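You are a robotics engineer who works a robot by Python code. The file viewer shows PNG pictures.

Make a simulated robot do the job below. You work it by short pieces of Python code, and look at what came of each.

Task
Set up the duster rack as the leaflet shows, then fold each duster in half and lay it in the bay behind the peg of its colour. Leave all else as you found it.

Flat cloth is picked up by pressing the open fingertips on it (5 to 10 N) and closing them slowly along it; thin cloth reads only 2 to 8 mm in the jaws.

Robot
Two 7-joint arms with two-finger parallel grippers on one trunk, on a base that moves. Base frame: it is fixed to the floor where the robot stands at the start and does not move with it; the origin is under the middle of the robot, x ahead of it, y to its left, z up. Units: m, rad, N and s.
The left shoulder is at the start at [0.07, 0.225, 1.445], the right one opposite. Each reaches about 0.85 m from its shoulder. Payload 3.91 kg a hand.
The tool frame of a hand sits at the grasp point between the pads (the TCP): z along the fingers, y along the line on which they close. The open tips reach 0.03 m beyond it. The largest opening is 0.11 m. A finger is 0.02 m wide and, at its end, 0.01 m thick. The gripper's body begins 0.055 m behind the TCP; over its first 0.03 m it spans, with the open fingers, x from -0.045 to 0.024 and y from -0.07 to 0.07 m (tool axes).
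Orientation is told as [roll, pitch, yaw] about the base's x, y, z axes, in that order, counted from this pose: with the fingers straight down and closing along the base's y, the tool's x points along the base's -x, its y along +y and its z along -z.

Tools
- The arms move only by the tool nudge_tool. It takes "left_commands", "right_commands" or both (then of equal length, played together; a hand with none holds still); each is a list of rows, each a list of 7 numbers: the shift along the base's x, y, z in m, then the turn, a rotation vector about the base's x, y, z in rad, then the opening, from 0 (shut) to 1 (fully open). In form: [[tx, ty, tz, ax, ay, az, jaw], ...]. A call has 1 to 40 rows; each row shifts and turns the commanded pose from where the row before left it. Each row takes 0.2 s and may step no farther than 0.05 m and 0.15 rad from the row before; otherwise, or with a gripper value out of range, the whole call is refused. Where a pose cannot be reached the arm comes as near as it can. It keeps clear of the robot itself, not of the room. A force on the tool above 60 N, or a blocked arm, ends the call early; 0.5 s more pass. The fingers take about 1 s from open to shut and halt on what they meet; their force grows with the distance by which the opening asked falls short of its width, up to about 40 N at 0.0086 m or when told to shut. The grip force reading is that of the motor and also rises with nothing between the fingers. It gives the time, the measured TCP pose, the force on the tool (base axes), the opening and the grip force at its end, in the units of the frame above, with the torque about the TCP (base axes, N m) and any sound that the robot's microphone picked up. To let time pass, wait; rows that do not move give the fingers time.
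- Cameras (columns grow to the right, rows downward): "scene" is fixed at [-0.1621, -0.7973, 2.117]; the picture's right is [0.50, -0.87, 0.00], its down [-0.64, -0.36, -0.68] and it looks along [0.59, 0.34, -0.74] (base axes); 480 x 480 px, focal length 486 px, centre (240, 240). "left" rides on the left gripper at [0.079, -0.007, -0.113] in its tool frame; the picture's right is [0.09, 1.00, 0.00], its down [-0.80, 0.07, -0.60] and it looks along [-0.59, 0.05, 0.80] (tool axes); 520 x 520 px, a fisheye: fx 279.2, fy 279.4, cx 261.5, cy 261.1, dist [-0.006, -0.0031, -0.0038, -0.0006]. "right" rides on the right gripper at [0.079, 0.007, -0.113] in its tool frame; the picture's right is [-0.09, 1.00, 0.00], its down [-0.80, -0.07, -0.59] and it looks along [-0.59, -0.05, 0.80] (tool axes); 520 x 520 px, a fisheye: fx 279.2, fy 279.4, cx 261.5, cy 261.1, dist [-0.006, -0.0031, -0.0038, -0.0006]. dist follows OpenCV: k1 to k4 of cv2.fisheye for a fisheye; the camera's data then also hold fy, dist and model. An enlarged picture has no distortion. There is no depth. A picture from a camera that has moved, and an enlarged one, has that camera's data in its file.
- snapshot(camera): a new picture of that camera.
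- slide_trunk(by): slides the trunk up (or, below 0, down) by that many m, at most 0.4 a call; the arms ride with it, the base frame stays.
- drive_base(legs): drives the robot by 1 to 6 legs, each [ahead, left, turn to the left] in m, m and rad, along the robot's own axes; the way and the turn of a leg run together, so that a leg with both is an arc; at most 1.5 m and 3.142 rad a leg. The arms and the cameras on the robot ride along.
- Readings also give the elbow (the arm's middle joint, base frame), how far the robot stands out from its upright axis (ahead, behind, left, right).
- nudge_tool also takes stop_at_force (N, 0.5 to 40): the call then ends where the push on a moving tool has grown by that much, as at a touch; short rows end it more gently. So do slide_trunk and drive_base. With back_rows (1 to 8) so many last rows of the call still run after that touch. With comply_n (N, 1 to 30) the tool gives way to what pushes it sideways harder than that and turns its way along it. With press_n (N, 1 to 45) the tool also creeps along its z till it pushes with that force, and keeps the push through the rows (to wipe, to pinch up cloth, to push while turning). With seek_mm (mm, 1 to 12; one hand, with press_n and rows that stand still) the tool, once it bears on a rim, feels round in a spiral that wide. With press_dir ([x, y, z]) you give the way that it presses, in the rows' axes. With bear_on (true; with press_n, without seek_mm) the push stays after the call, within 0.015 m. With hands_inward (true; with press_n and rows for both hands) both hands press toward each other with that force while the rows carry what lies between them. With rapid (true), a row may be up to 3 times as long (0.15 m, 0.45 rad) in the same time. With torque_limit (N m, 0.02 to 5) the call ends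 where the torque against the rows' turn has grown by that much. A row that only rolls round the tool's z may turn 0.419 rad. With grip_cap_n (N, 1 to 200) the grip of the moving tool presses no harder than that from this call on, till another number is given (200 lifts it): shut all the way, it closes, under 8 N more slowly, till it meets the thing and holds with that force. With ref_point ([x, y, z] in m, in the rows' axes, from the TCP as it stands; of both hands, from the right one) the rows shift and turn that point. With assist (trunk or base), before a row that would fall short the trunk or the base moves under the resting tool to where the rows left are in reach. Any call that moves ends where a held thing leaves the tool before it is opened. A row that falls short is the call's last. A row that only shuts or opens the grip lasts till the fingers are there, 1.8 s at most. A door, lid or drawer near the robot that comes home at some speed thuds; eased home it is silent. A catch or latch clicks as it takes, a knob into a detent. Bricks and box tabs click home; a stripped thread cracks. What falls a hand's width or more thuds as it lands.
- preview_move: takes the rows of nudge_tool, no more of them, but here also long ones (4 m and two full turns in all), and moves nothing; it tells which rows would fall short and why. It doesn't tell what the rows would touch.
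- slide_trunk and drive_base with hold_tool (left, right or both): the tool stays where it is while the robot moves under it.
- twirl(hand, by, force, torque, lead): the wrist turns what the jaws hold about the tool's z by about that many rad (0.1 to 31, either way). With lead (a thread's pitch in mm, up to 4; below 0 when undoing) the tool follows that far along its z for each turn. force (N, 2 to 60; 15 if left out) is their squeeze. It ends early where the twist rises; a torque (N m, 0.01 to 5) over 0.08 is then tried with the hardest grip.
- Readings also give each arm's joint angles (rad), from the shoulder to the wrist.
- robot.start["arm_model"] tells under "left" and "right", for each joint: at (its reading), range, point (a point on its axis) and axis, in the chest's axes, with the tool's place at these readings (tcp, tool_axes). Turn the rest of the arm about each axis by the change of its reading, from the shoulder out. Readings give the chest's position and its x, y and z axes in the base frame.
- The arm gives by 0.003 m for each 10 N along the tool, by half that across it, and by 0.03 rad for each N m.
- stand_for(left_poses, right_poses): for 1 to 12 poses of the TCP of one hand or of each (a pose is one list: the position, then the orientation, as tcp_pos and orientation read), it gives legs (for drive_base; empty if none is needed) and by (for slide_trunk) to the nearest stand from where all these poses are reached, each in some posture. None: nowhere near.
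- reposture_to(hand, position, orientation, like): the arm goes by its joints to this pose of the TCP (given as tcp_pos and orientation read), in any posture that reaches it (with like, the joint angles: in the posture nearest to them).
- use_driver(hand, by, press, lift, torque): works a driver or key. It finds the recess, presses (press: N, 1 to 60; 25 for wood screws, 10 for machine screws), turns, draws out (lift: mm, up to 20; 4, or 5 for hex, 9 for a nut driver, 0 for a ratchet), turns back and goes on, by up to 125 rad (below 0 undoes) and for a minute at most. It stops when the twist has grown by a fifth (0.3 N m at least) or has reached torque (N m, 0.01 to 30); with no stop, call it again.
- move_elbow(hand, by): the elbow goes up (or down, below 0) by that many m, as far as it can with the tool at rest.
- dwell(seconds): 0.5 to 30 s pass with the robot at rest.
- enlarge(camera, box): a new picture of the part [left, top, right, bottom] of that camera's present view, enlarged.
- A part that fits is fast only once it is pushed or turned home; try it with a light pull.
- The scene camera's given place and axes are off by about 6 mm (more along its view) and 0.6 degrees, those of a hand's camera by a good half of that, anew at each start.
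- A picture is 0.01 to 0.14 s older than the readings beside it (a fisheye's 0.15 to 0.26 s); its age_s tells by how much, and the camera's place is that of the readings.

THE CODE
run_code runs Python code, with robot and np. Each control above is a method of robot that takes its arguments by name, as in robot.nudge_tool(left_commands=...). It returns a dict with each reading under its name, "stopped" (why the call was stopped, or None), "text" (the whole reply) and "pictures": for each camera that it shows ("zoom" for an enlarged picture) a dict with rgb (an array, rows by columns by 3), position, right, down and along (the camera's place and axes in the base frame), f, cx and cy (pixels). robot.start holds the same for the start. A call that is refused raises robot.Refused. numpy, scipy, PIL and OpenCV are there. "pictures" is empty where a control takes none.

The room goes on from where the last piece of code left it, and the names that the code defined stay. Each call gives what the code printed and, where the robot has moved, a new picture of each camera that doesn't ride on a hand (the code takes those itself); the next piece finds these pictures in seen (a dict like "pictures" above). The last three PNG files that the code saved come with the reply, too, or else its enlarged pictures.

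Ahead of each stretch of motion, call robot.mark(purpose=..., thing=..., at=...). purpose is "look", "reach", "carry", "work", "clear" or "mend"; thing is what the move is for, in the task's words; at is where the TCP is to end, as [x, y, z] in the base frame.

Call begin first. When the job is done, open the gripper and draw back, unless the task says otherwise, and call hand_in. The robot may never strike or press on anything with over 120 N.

Request:
begin()

```text
The code runs in /workdir/runs/start0.
time_s: 0.0
left_tcp_pos: [0.5237, 0.3203, 1.0119]
left_orientation: [0.0, 0.001, 0.002]
left_ft_force: [0.5, -0.6, -1.1]
left_torque: [-0.02, 0.0, 0.03]
left_finger_gap: 0.11
left_grasp_force: 0.0
left_joint angles: [0.293, 0.108, 0.051, 1.428, 0.524, -1.749, -0.595]
left_elbow: [0.1788, 0.2558, 1.1666]
right_tcp_pos: [0.3687, -0.0683, 1.0378]
right_orientation: [0.001, 0.003, 0.0]
right_ft_force: [0.7, -1.4, -0.2]
right_torque: [-0.01, 0.03, 0.0]
right_finger_gap: 0.11
right_grasp_force: 0.1
right_joint angles: [-0.105, 0.059, -0.487, 1.984, 0.009, -1.861, 0.482]
right_elbow: [0.056, -0.2307, 1.1436]
trunk travel left (down, up): [-0.94, 0.0]
robot x, y, heading: [0.0038, -0.0023, 0.003]
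stands out: [0.575, 0.265, 0.391, 0.301]
chest position: [0.0048, 0.0012, 1.4443]
chest axes: [[1.0, 0.0, -0.0031], [0.0, 1.0, -0.0007], [0.0031, 0.0007, 1.0]]
at 0 s; pictures: scene
```

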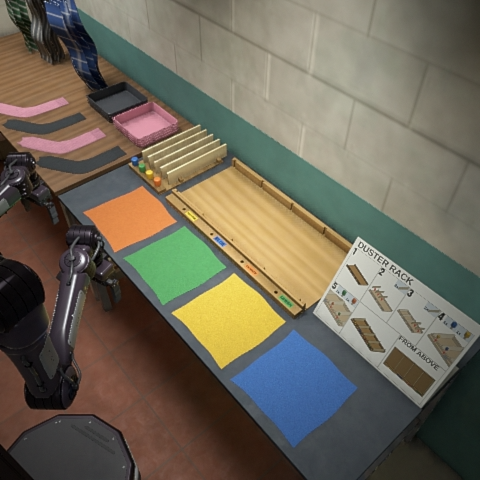

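```python
from PIL import Image
import json
def sv(p,name,scale=1):
    im=Image.fromarray(p['rgb'])
    if scale!=1: im=im.resize((int(im.width*scale),int(im.height*scale)),Image.LANCZOS)
    im.save(name)
r=robot.enlarge(camera='scene',box=[305,230,470,410])
print(r['text'])
z=r['pictures']['zoom']; print({k:(v if k!='rgb' else v.shape) for k,v in z.items()})
sv(z,'a.png',2)
r=robot.enlarge(camera='scene',box=[120,110,240,210]); sv(r['pictures']['zoom'],'b.png',2)
r=robot.enlarge(camera='scene',box=[160,145,360,325]); sv(r['pictures']['zoom'],'c.png',2)
print(robot.start.keys())
print(robot.start['arm_model'])
```

```text
2.67 times; it has an f, cx and cy of its own
{'position': array([-0.1621, -0.7973,  2.117 ]), 'right': array([ 0.4955, -0.8686,  0.    ]), 'down': array([-0.639 , -0.3645, -0.6774]), 'along': array([ 0.5884,  0.3357, -0.7356]), 'f': 1296.2, 'cx': -153.3, 'cy': 26.7, 'age_s': 0.104, 'rgb': (480, 480, 3)}
dict_keys(['stopped', 'text', 'time_s', 'left_tcp_pos', 'left_orientation', 'left_ft_force', 'left_torque', 'left_finger_gap', 'left_grasp_force', 'left_joint angles', 'left_elbow', 'right_tcp_pos', 'right_orientation', 'right_ft_force', 'right_torque', 'right_finger_gap', 'right_grasp_force', 'right_joint angles', 'right_elbow', 'trunk travel left (down, up)', 'robot x, y, heading', 'stands out', 'chest position', 'chest axes', 'pictures', 'arm_model'])
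{'left': {'at': [0.29269, 0.10751, 0.05027, 1.4282, 0.52342, -1.74812, -0.59586], 'range': [[-1.15192, 2.96706], [-0.40143, 2.56563], [-2.56563, 2.56563], [0.03491, 2.51327], [-1.46608, 1.46608], [-2.00713, 2.00713], [-3.00197, 3.00197]], 'point': [[0.0655, 0.154, 0.0005], [0.0655, 0.224, 0.0006], [0.0916, 0.2337, -0.085], [0.1715, 0.2573, -0.2788], [0.4554, 0.2777, -0.2534], [0.5164, 0.3191, -0.2398], [0.5167, 0.3192, -0.2948]], 'axis': [[0.0, -1.0, -0.0007], [0.9566, -0.0002, 0.2915], [-0.2898, -0.1079, 0.951], [0.0792, -0.9929, -0.0885], [-0.1513, -0.0997, 0.9834], [0.5611, -0.8277, 0.0024], [-0.0053, -0.0007, 1.0]], 'slides': [False, False, False, False, False, False, False], 'tcp': [0.5174, 0.3193, -0.4298], 'tool_axes': [[-1.0, 0.0, -0.0053], [0.0, 1.0, 0.0007], [0.0053, 0.0007, -1.0]]}, 'right': {'at': [-0.10507, 0.06004, -0.48677, 1.98357, 0.00942, -1.86104, 0.48119], 'range': [[-1.15192, 2.96706], [-0.40143, 2.56563], [-2.56563, 2.56563], [0.03491, 2.51327], [-1.46608, 1.46608], [-2.00713, 2.00713], [-3.00197, 3.00197]], 'point': [[0.0655, -0.156, 0.0003], [0.0655, -0.226, 0.0002], [0.0564, -0.2314, -0.0891], [0.0525, -0.2345, -0.3], [0.2981, -0.1031, -0.2363], [0.3617, -0.0699, -0.2145], [0.362, -0.0698, -0.2695]], 'axis': [[0.0, -1.0, -0.0007], [-0.9948, -0.0001, 0.1019], [-0.1017, -0.0592, -0.9931], [0.4708, -0.8822, 0.0044], [0.2585, 0.1332, -0.9568], [0.4628, -0.8865, 0.0017], [0.0051, 0.0008, -1.0]], 'slides': [False, False, False, False, False, False, False], 'tcp': [0.3627, -0.0697, -0.4045], 'tool_axes': [[-1.0, 0.0, -0.0051], [0.0, 1.0, 0.0008], [0.0051, 0.0008, -1.0]]}}
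at 0 s; pictures: a.png, b.png, c.png
```

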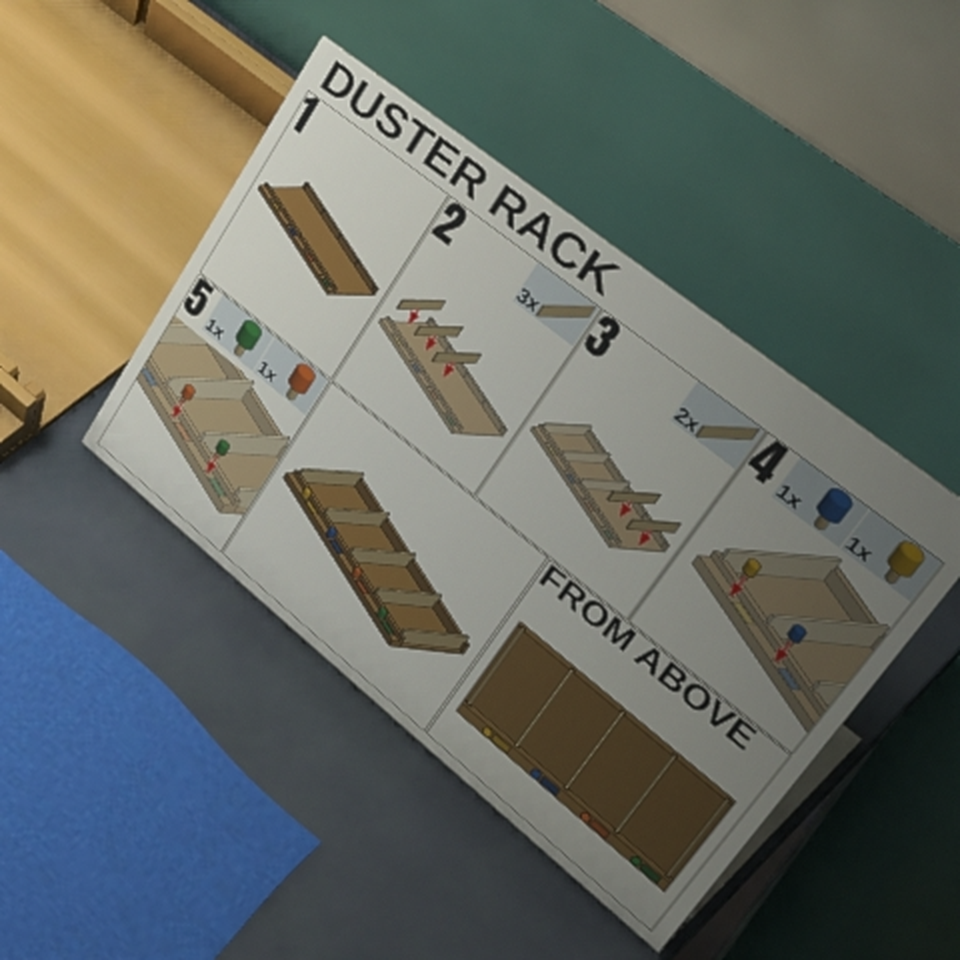

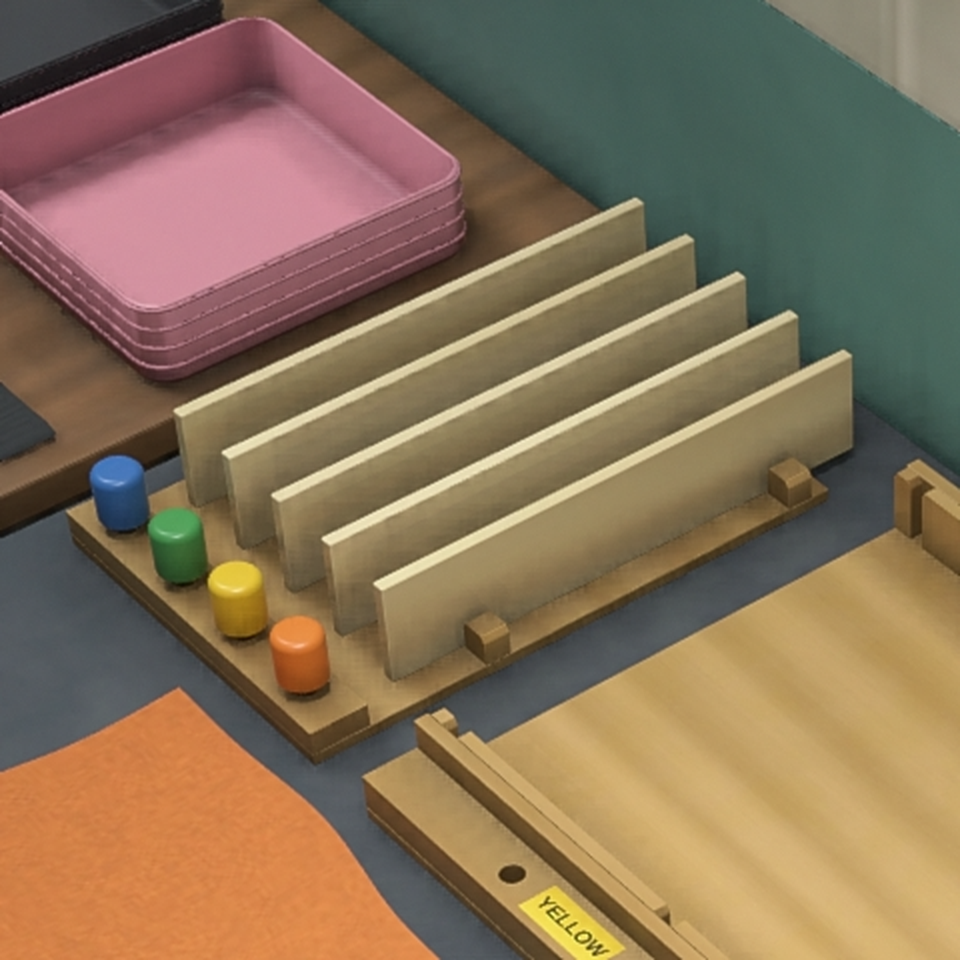

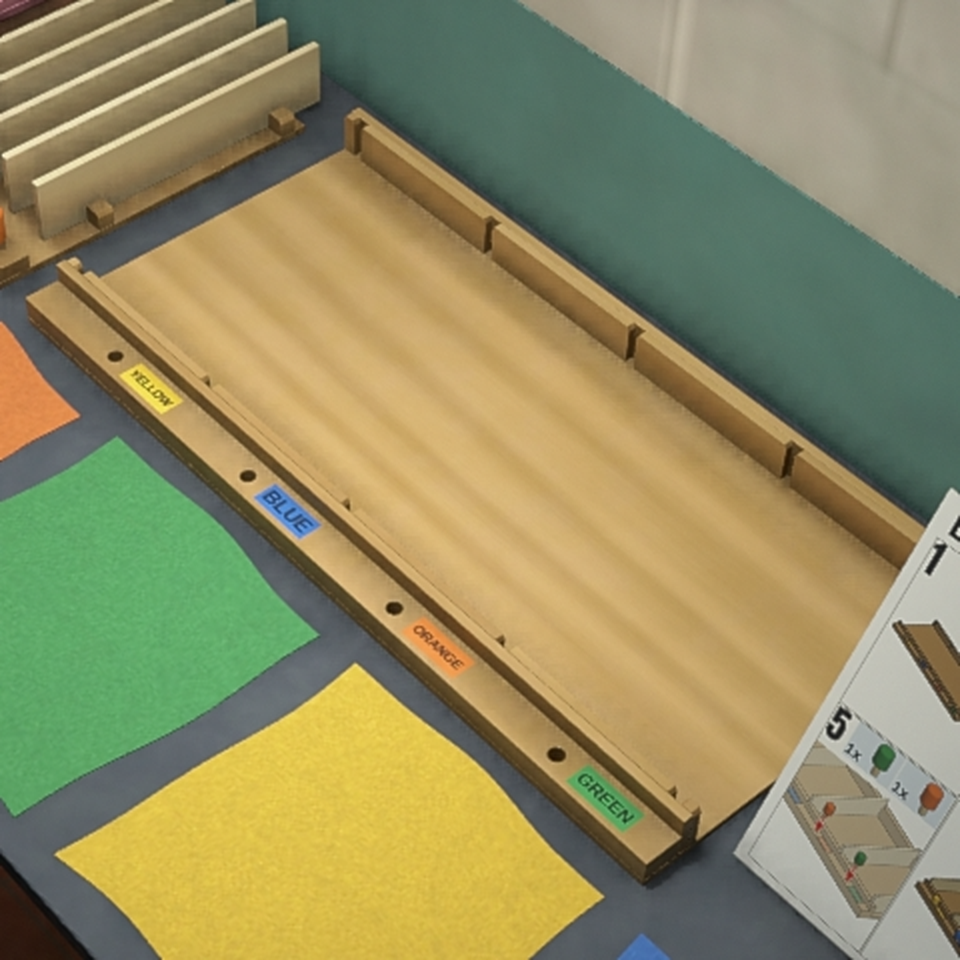

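```python
def zoom(cam,box,name=None,scale=2):
    r=robot.enlarge(camera=cam,box=box)
    z=r['pictures']['zoom']
    if name: sv(z,name,scale)
    return z
zoom('scene',[330,250,410,330],'a.png')
zoom('scene',[385,295,465,375],'b.png')
zoom('scene',[315,280,405,370],'c.png')
```

```text
at 0 s; pictures: a.png, b.png, c.png
```

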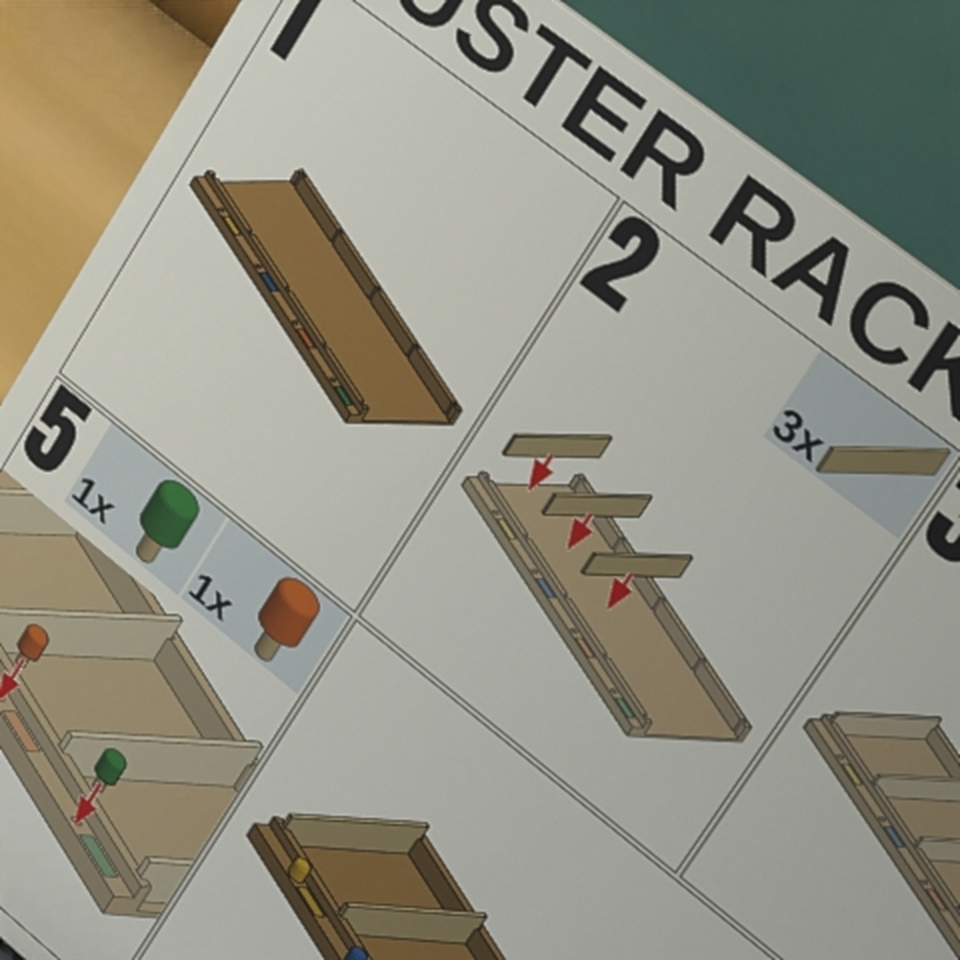

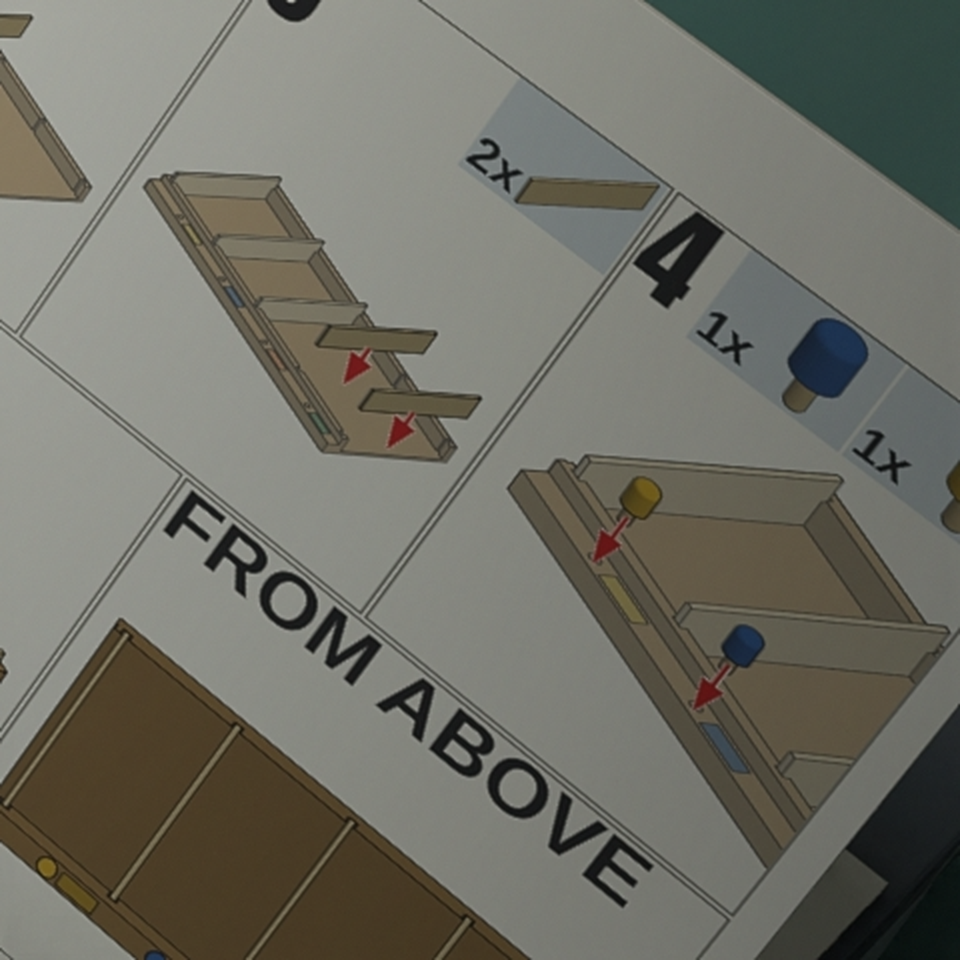

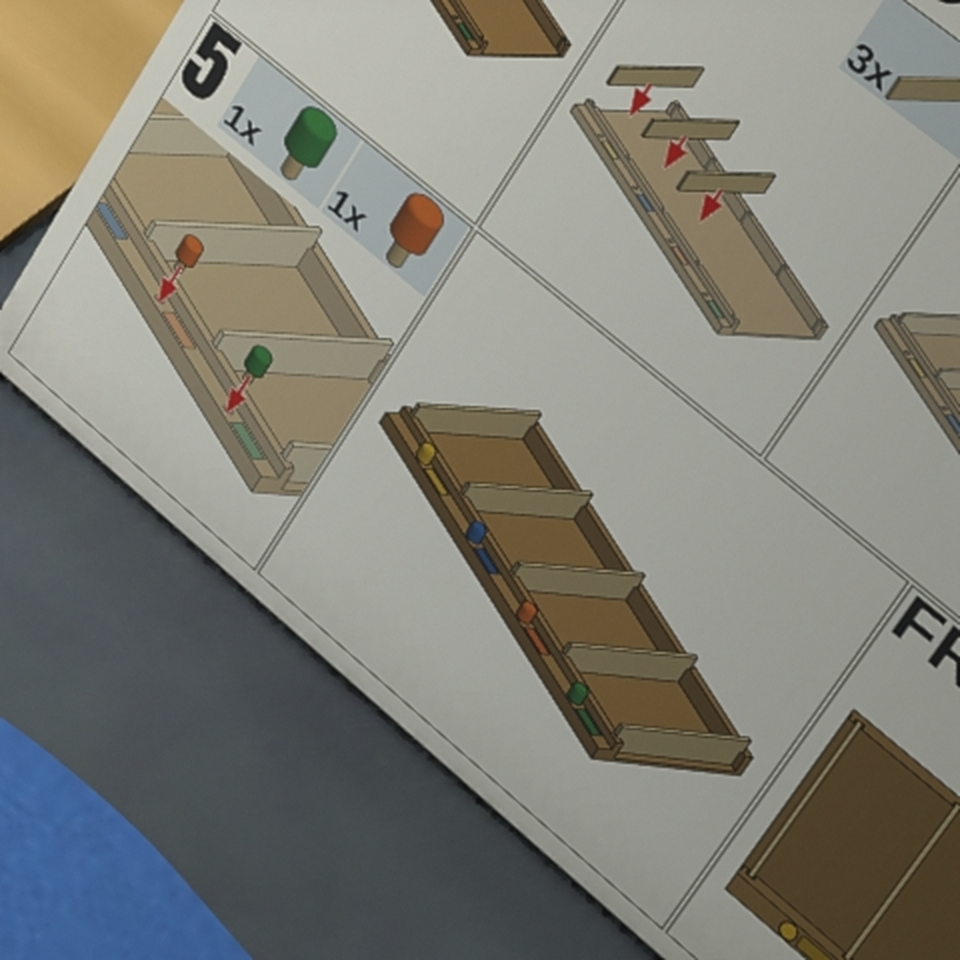

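```python
def snap(cam,name=None,scale=2):
    r=robot.snapshot(camera=cam)
    p=r['pictures'][cam]
    if name: sv(p,name,scale)
    return p
L0=snap('left','a.png'); R0=snap('right','b.png'); S0=snap('scene','c.png')
for p in (L0,R0,S0): print({k:(v if k!='rgb' else v.shape) for k,v in p.items()})
```

```text
{'position': array([0.4449, 0.3136, 1.1235]), 'right': array([-8.790e-02,  9.961e-01,  2.000e-04]), 'down': array([0.8005, 0.0706, 0.5951]), 'along': array([ 0.5928,  0.0524, -0.8037]), 'f': 279.2, 'cx': 261.5, 'cy': 261.1, 'fy': 279.4, 'dist': array([-0.006 , -0.0031, -0.0038, -0.0006]), 'model': 'fisheye', 'age_s': 0.24, 'rgb': (520, 520, 3)}
{'position': array([ 0.2923, -0.0613,  1.1506]), 'right': array([0.0891, 0.996 , 0.0016]), 'down': array([ 0.8013, -0.0726,  0.5938]), 'along': array([ 0.5916, -0.0518, -0.8045]), 'f': 279.2, 'cx': 261.5, 'cy': 261.1, 'fy': 279.4, 'dist': array([-0.006 , -0.0031, -0.0038, -0.0006]), 'model': 'fisheye', 'age_s': 0.184, 'rgb': (520, 520, 3)}
{'position': array([-0.1621, -0.7973,  2.117 ]), 'right': array([ 0.4955, -0.8686,  0.    ]), 'down': array([-0.639 , -0.3645, -0.6774]), 'along': array([ 0.5884,  0.3357, -0.7356]), 'f': 486.1, 'cx': 240.0, 'cy': 240.0, 'age_s': 0.104, 'rgb': (480, 480, 3)}
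at 0 s; pictures: a.png, b.png, c.png
```

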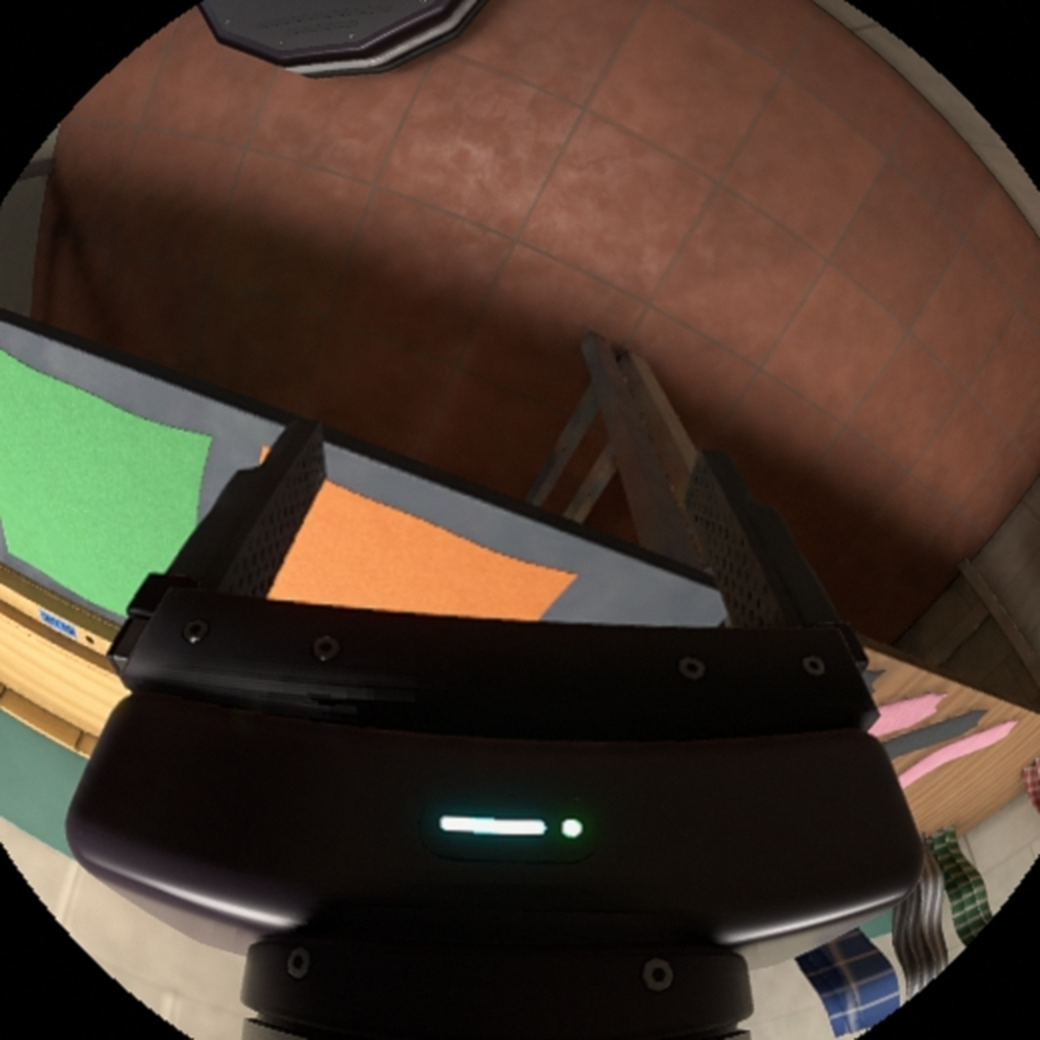

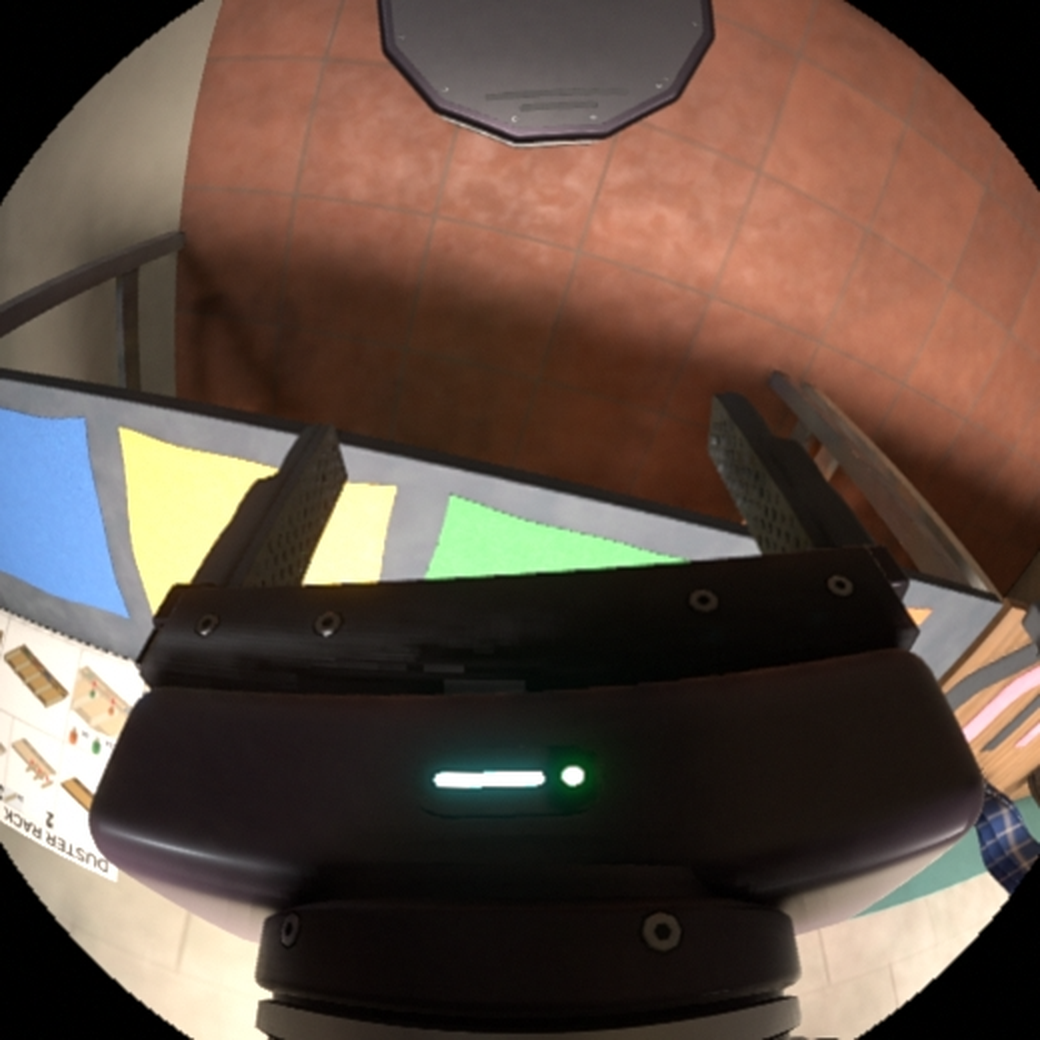

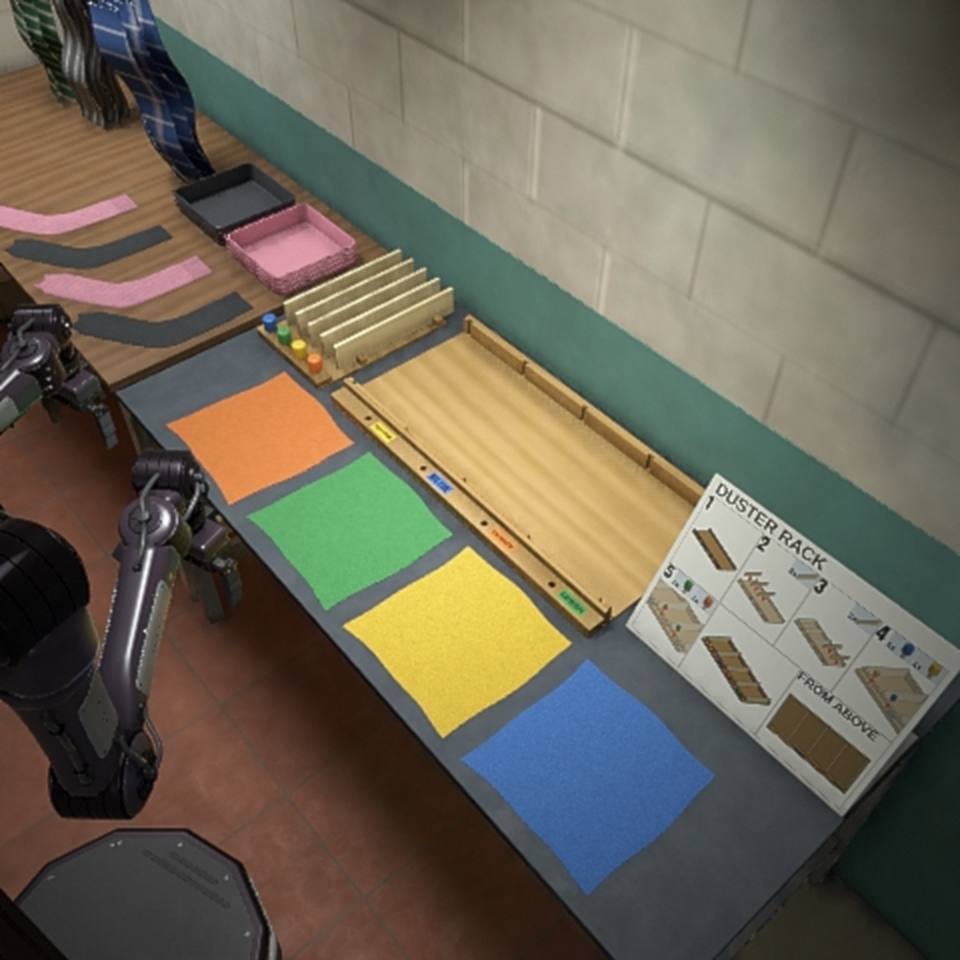

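```python
import cv2
from scipy.spatial.transform import Rotation as Rot
from scipy.optimize import least_squares
np.set_printoptions(precision=4,suppress=True,linewidth=160)
def camR(p): return np.stack([p['right'],p['down'],p['along']],1)
def ray(p,u,v):
    if p.get('model')=='fisheye':
        x=(u-p['cx'])/p['f']; y=(v-p['cy'])/p['fy']; td=np.hypot(x,y); k=p['dist']; t=td
        for _ in range(20): t=td/(1+k[0]*t**2+k[1]*t**4+k[2]*t**6+k[3]*t**8)
        d=np.array([np.sin(t)*x/td,np.sin(t)*y/td,np.cos(t)])
    else:
        d=np.array([(u-p['cx'])/p['f'],(v-p['cy'])/p.get('fy',p['f']),1.]); d/=np.linalg.norm(d)
    return np.array(p['position']),camR(p)@d
def proj(p,X):
    X=np.atleast_2d(X); c=(X-p['position'])@camR(p)
    if p.get('model')=='fisheye':
        r=np.hypot(c[:,0],c[:,1]); t=np.arctan2(r,c[:,2]); k=p['dist']
        td=t*(1+k[0]*t**2+k[1]*t**4+k[2]*t**6+k[3]*t**8)
        o=np.stack([p['cx']+p['f']*td*c[:,0]/r,p['cy']+p['fy']*td*c[:,1]/r],1)
    else: o=np.stack([p['cx']+p['f']*c[:,0]/c[:,2],p['cy']+p.get('fy',p['f'])*c[:,1]/c[:,2]],1)
    return o if len(o)>1 else o[0]
def onz(p,u,v,z):
    o,d=ray(p,u,v); return o+d*(z-o[2])/d[2]
def tri(*rs):
    A=np.zeros((3,3));b=np.zeros(3)
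    for o,d in rs:
        M=np.eye(3)-np.outer(d,d);A+=M;b+=M@o
    X=np.linalg.solve(A,b)
    return X,[float(np.linalg.norm(np.cross(X-o,d))) for o,d in rs]
def r2(p,u,v): return ray(p,u/2,v/2)
print(tri(r2(L0,577,575),r2(S0,167,427)))
print(tri(r2(L0,263,447),r2(S0,230,503)))
print(tri(r2(L0,212,437),r2(S0,247,516)))
print(tri(r2(R0,452,495),r2(S0,326,609)))
print(tri(r2(R0,396,486),r2(S0,343,625)))
print(tri(r2(R0,119,428),r2(S0,443,737)))
print(tri(r2(R0,85,418),r2(S0,462,761)))
print(tri(r2(R0,127,617),r2(S0,587,659)))
print('hole',tri(r2(L0,90,640),r2(S0,423,468)))
```

```text
(array([0.6946, 0.3726, 0.8342]), [0.004563639376654779, 0.004562998034913579])
(array([0.6161, 0.1565, 0.8176]), [0.006360719443091933, 0.006360368992130361])
(array([0.6113, 0.1146, 0.8125]), [0.007445242969026333, 0.007444881917844358])
(array([ 0.5051, -0.1306,  0.822 ]), [0.000292446082729352, 0.0002929372772564099])
(array([ 0.4954, -0.1706,  0.8187]), [0.0005505752189613951, 0.0005505145213455725])
(array([ 0.4161, -0.4065,  0.8053]), [0.0033270344597923452, 0.003327093714821313])
(array([ 0.4005, -0.4487,  0.7997]), [0.0042079582338760855, 0.004207959133781618])
(array([ 0.6365, -0.5343,  0.8074]), [0.0008541561815616111, 0.000856658798879448])
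hole (array([ 0.844 , -0.1049,  0.8345]), [0.004714004378757875, 0.004713886832867475])
at 0 s; pictures: none, as the robot has not moved
```

```python
ZT=0.815
pts={'oFL':(167,427),'oFR':(230,503),'oBL':(285,373),'oBR':(353,443),'gFL':(247,516),'gFR':(326,609),'gBL':(369,452),'gBR':(452,535),
'yFL':(343,625),'yFR':(443,737),'yBL':(470,546),'yBR':(571,643),'bFL':(462,761),'bFR':(590,893),'bBL':(587,659),'bBR':(715,775),
'tFL':(117,392),'tF':(612,958),'leafL':(627,627),'leafR':(840,812),'rackFL':(333,403),'rackFR':(589,634)}
for k,v in pts.items(): print(k,onz(S0,v[0]/2,v[1]/2,ZT))
def topview(p,z,c,w,h,ang=0,res=0.001):
    # picture up = direction ang, right = ang-90deg
    a=np.array([np.cos(ang),np.sin(ang)]); b=np.array([np.sin(ang),-np.cos(ang)])
    W=int(w/res);H=int(h/res)
    uu,vv=np.meshgrid((np.arange(W)-W/2)*res,(H/2-np.arange(H))*res)
    X=np.stack([c[0]+uu*b[0]+vv*a[0],c[1]+uu*b[1]+vv*a[1],np.full_like(uu,z)],-1).reshape(-1,3)
    q=proj(p,X).astype(np.float32).reshape(H,W,2)
    return cv2.remap(p['rgb'],q[...,0],q[...,1],cv2.INTER_CUBIC)
Image.fromarray(topview(S0,ZT,[0.8,-0.2],1.8,1.2,np.radians(-20),0.0015)).save('a.png')
```

```text
oFL [0.702  0.3865 0.815 ]
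oFR [0.6102 0.1562 0.815 ]
oBL [0.9396 0.2861 0.815 ]
oBR [0.8431 0.052  0.815 ]
gFL [0.6013 0.1105 0.815 ]
gFR [ 0.5084 -0.1271  0.815 ]
gBL [0.8383 0.0125 0.815 ]
gBR [ 0.743  -0.2251  0.815 ]
yFL [ 0.4966 -0.169   0.815 ]
yFR [ 0.4082 -0.4095  0.815 ]
yBL [ 0.7373 -0.2644  0.815 ]
yBR [ 0.6469 -0.5009  0.815 ]
bFL [ 0.3894 -0.4528  0.815 ]
bFR [ 0.3125 -0.6922  0.815 ]
bBL [ 0.6329 -0.5355  0.815 ]
bBR [ 0.5494 -0.7764  0.815 ]
tFL [0.7285 0.5409 0.815 ]
tF [ 0.254  -0.7503  0.815 ]
leafL [ 0.7184 -0.5654  0.815 ]
leafR [ 0.5834 -0.946   0.815 ]
rackFL [0.9149 0.1495 0.815 ]
rackFR [ 0.6762 -0.5184  0.815 ]
at 0 s; pictures: a.png
```

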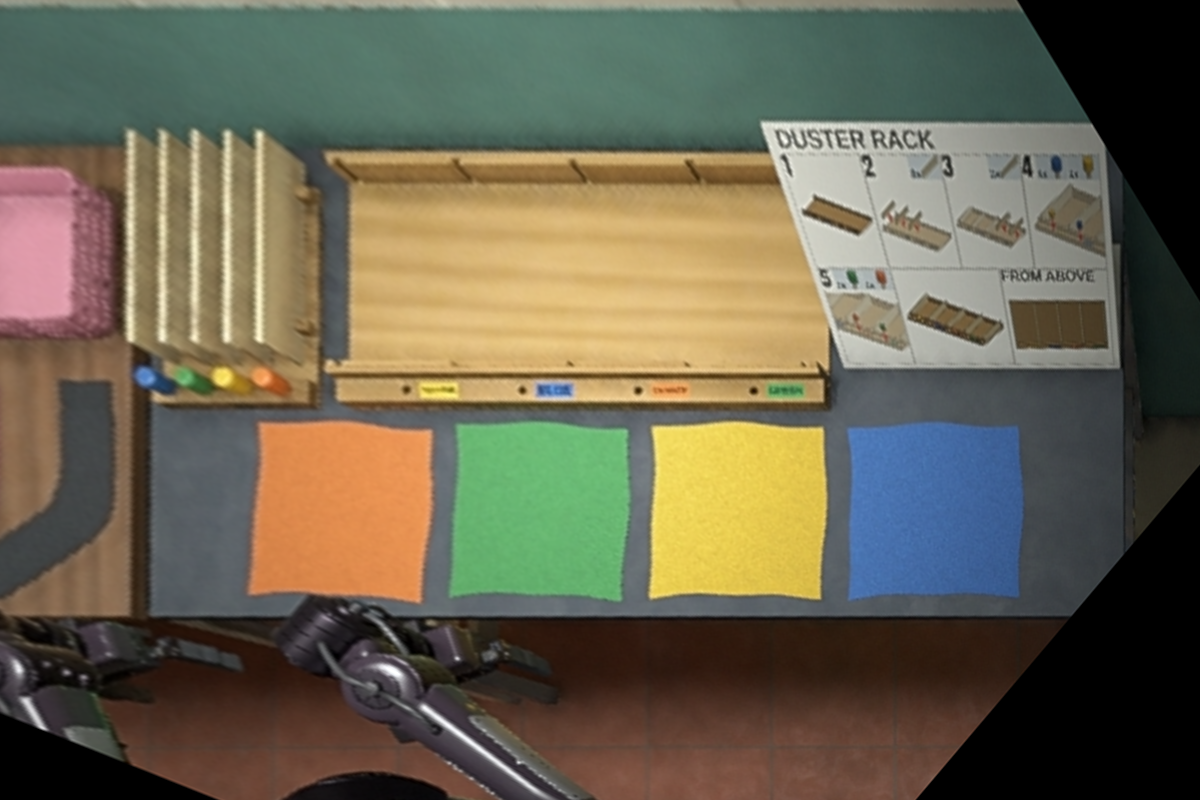

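```python
Z1=zoom('scene',[215,135,295,215],'a.png')
Z2=zoom('scene',[150,165,230,245],'b.png')
Z3=zoom('scene',[255,250,335,330],'c.png')
```

```text
at 0 s; pictures: a.png, b.png, c.png
```

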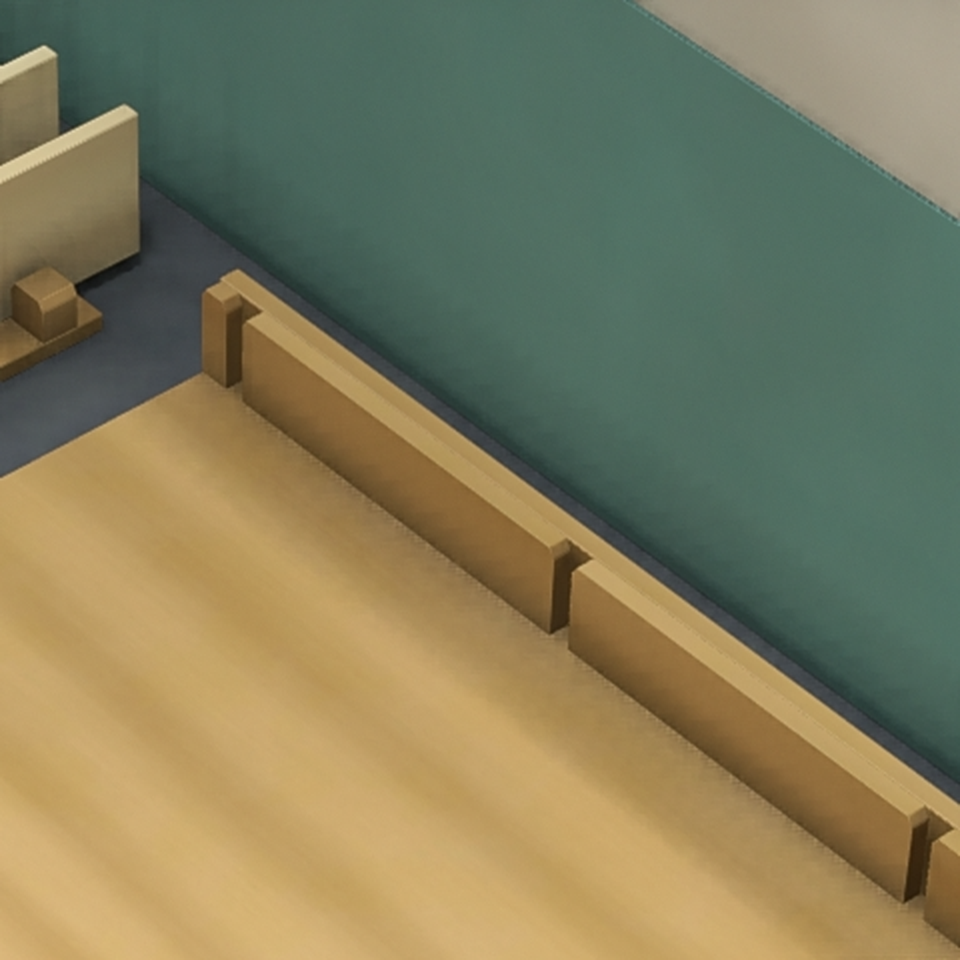

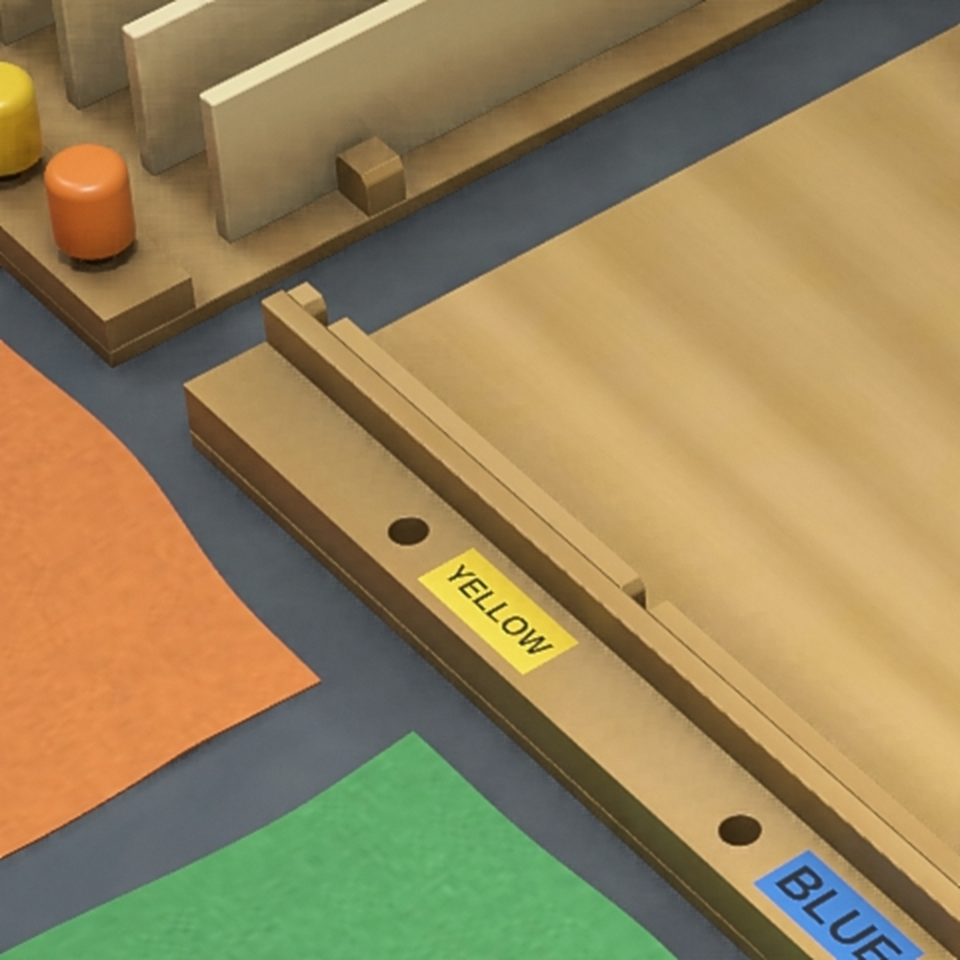

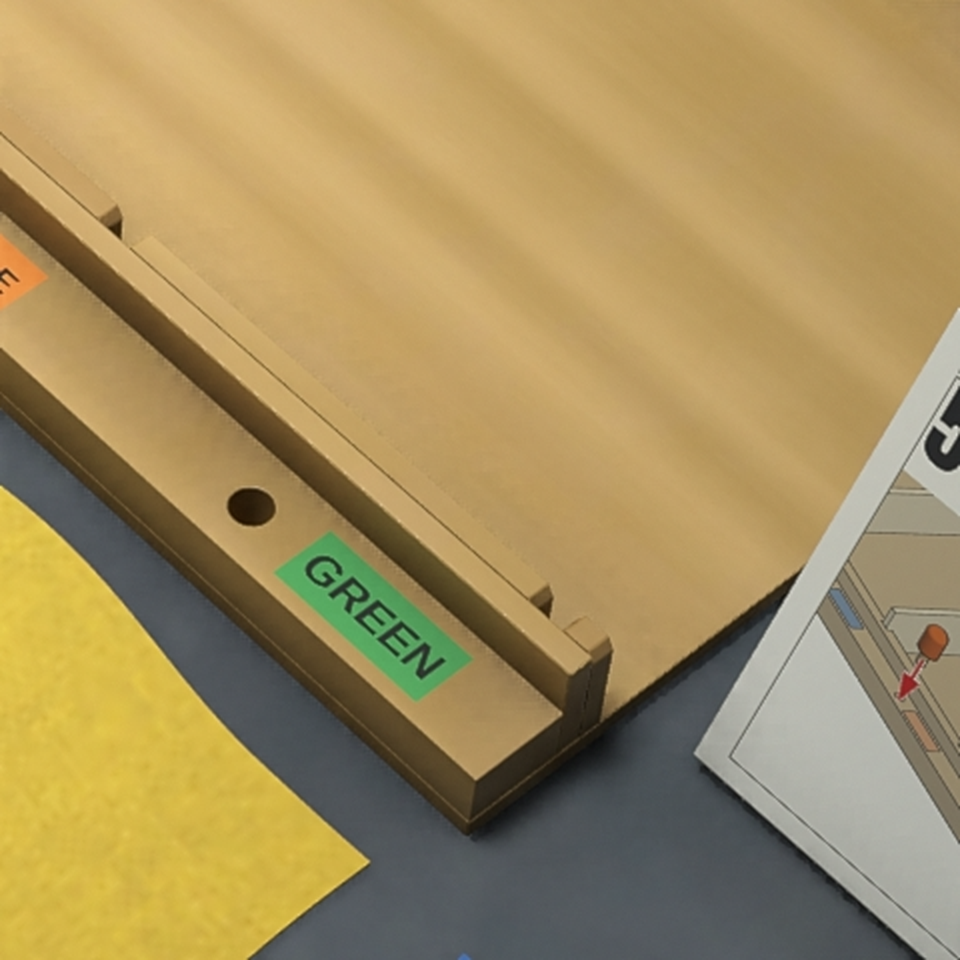

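```python
Z4=zoom('scene',[120,125,200,205],'a.png')
Z5=zoom('scene',[280,185,360,265],'b.png')
Z6=zoom('scene',[0,240,240,480],'c.png')
Z7=zoom('scene',[170,110,250,190])
```

```text
at 0 s; pictures: a.png, b.png, c.png
```

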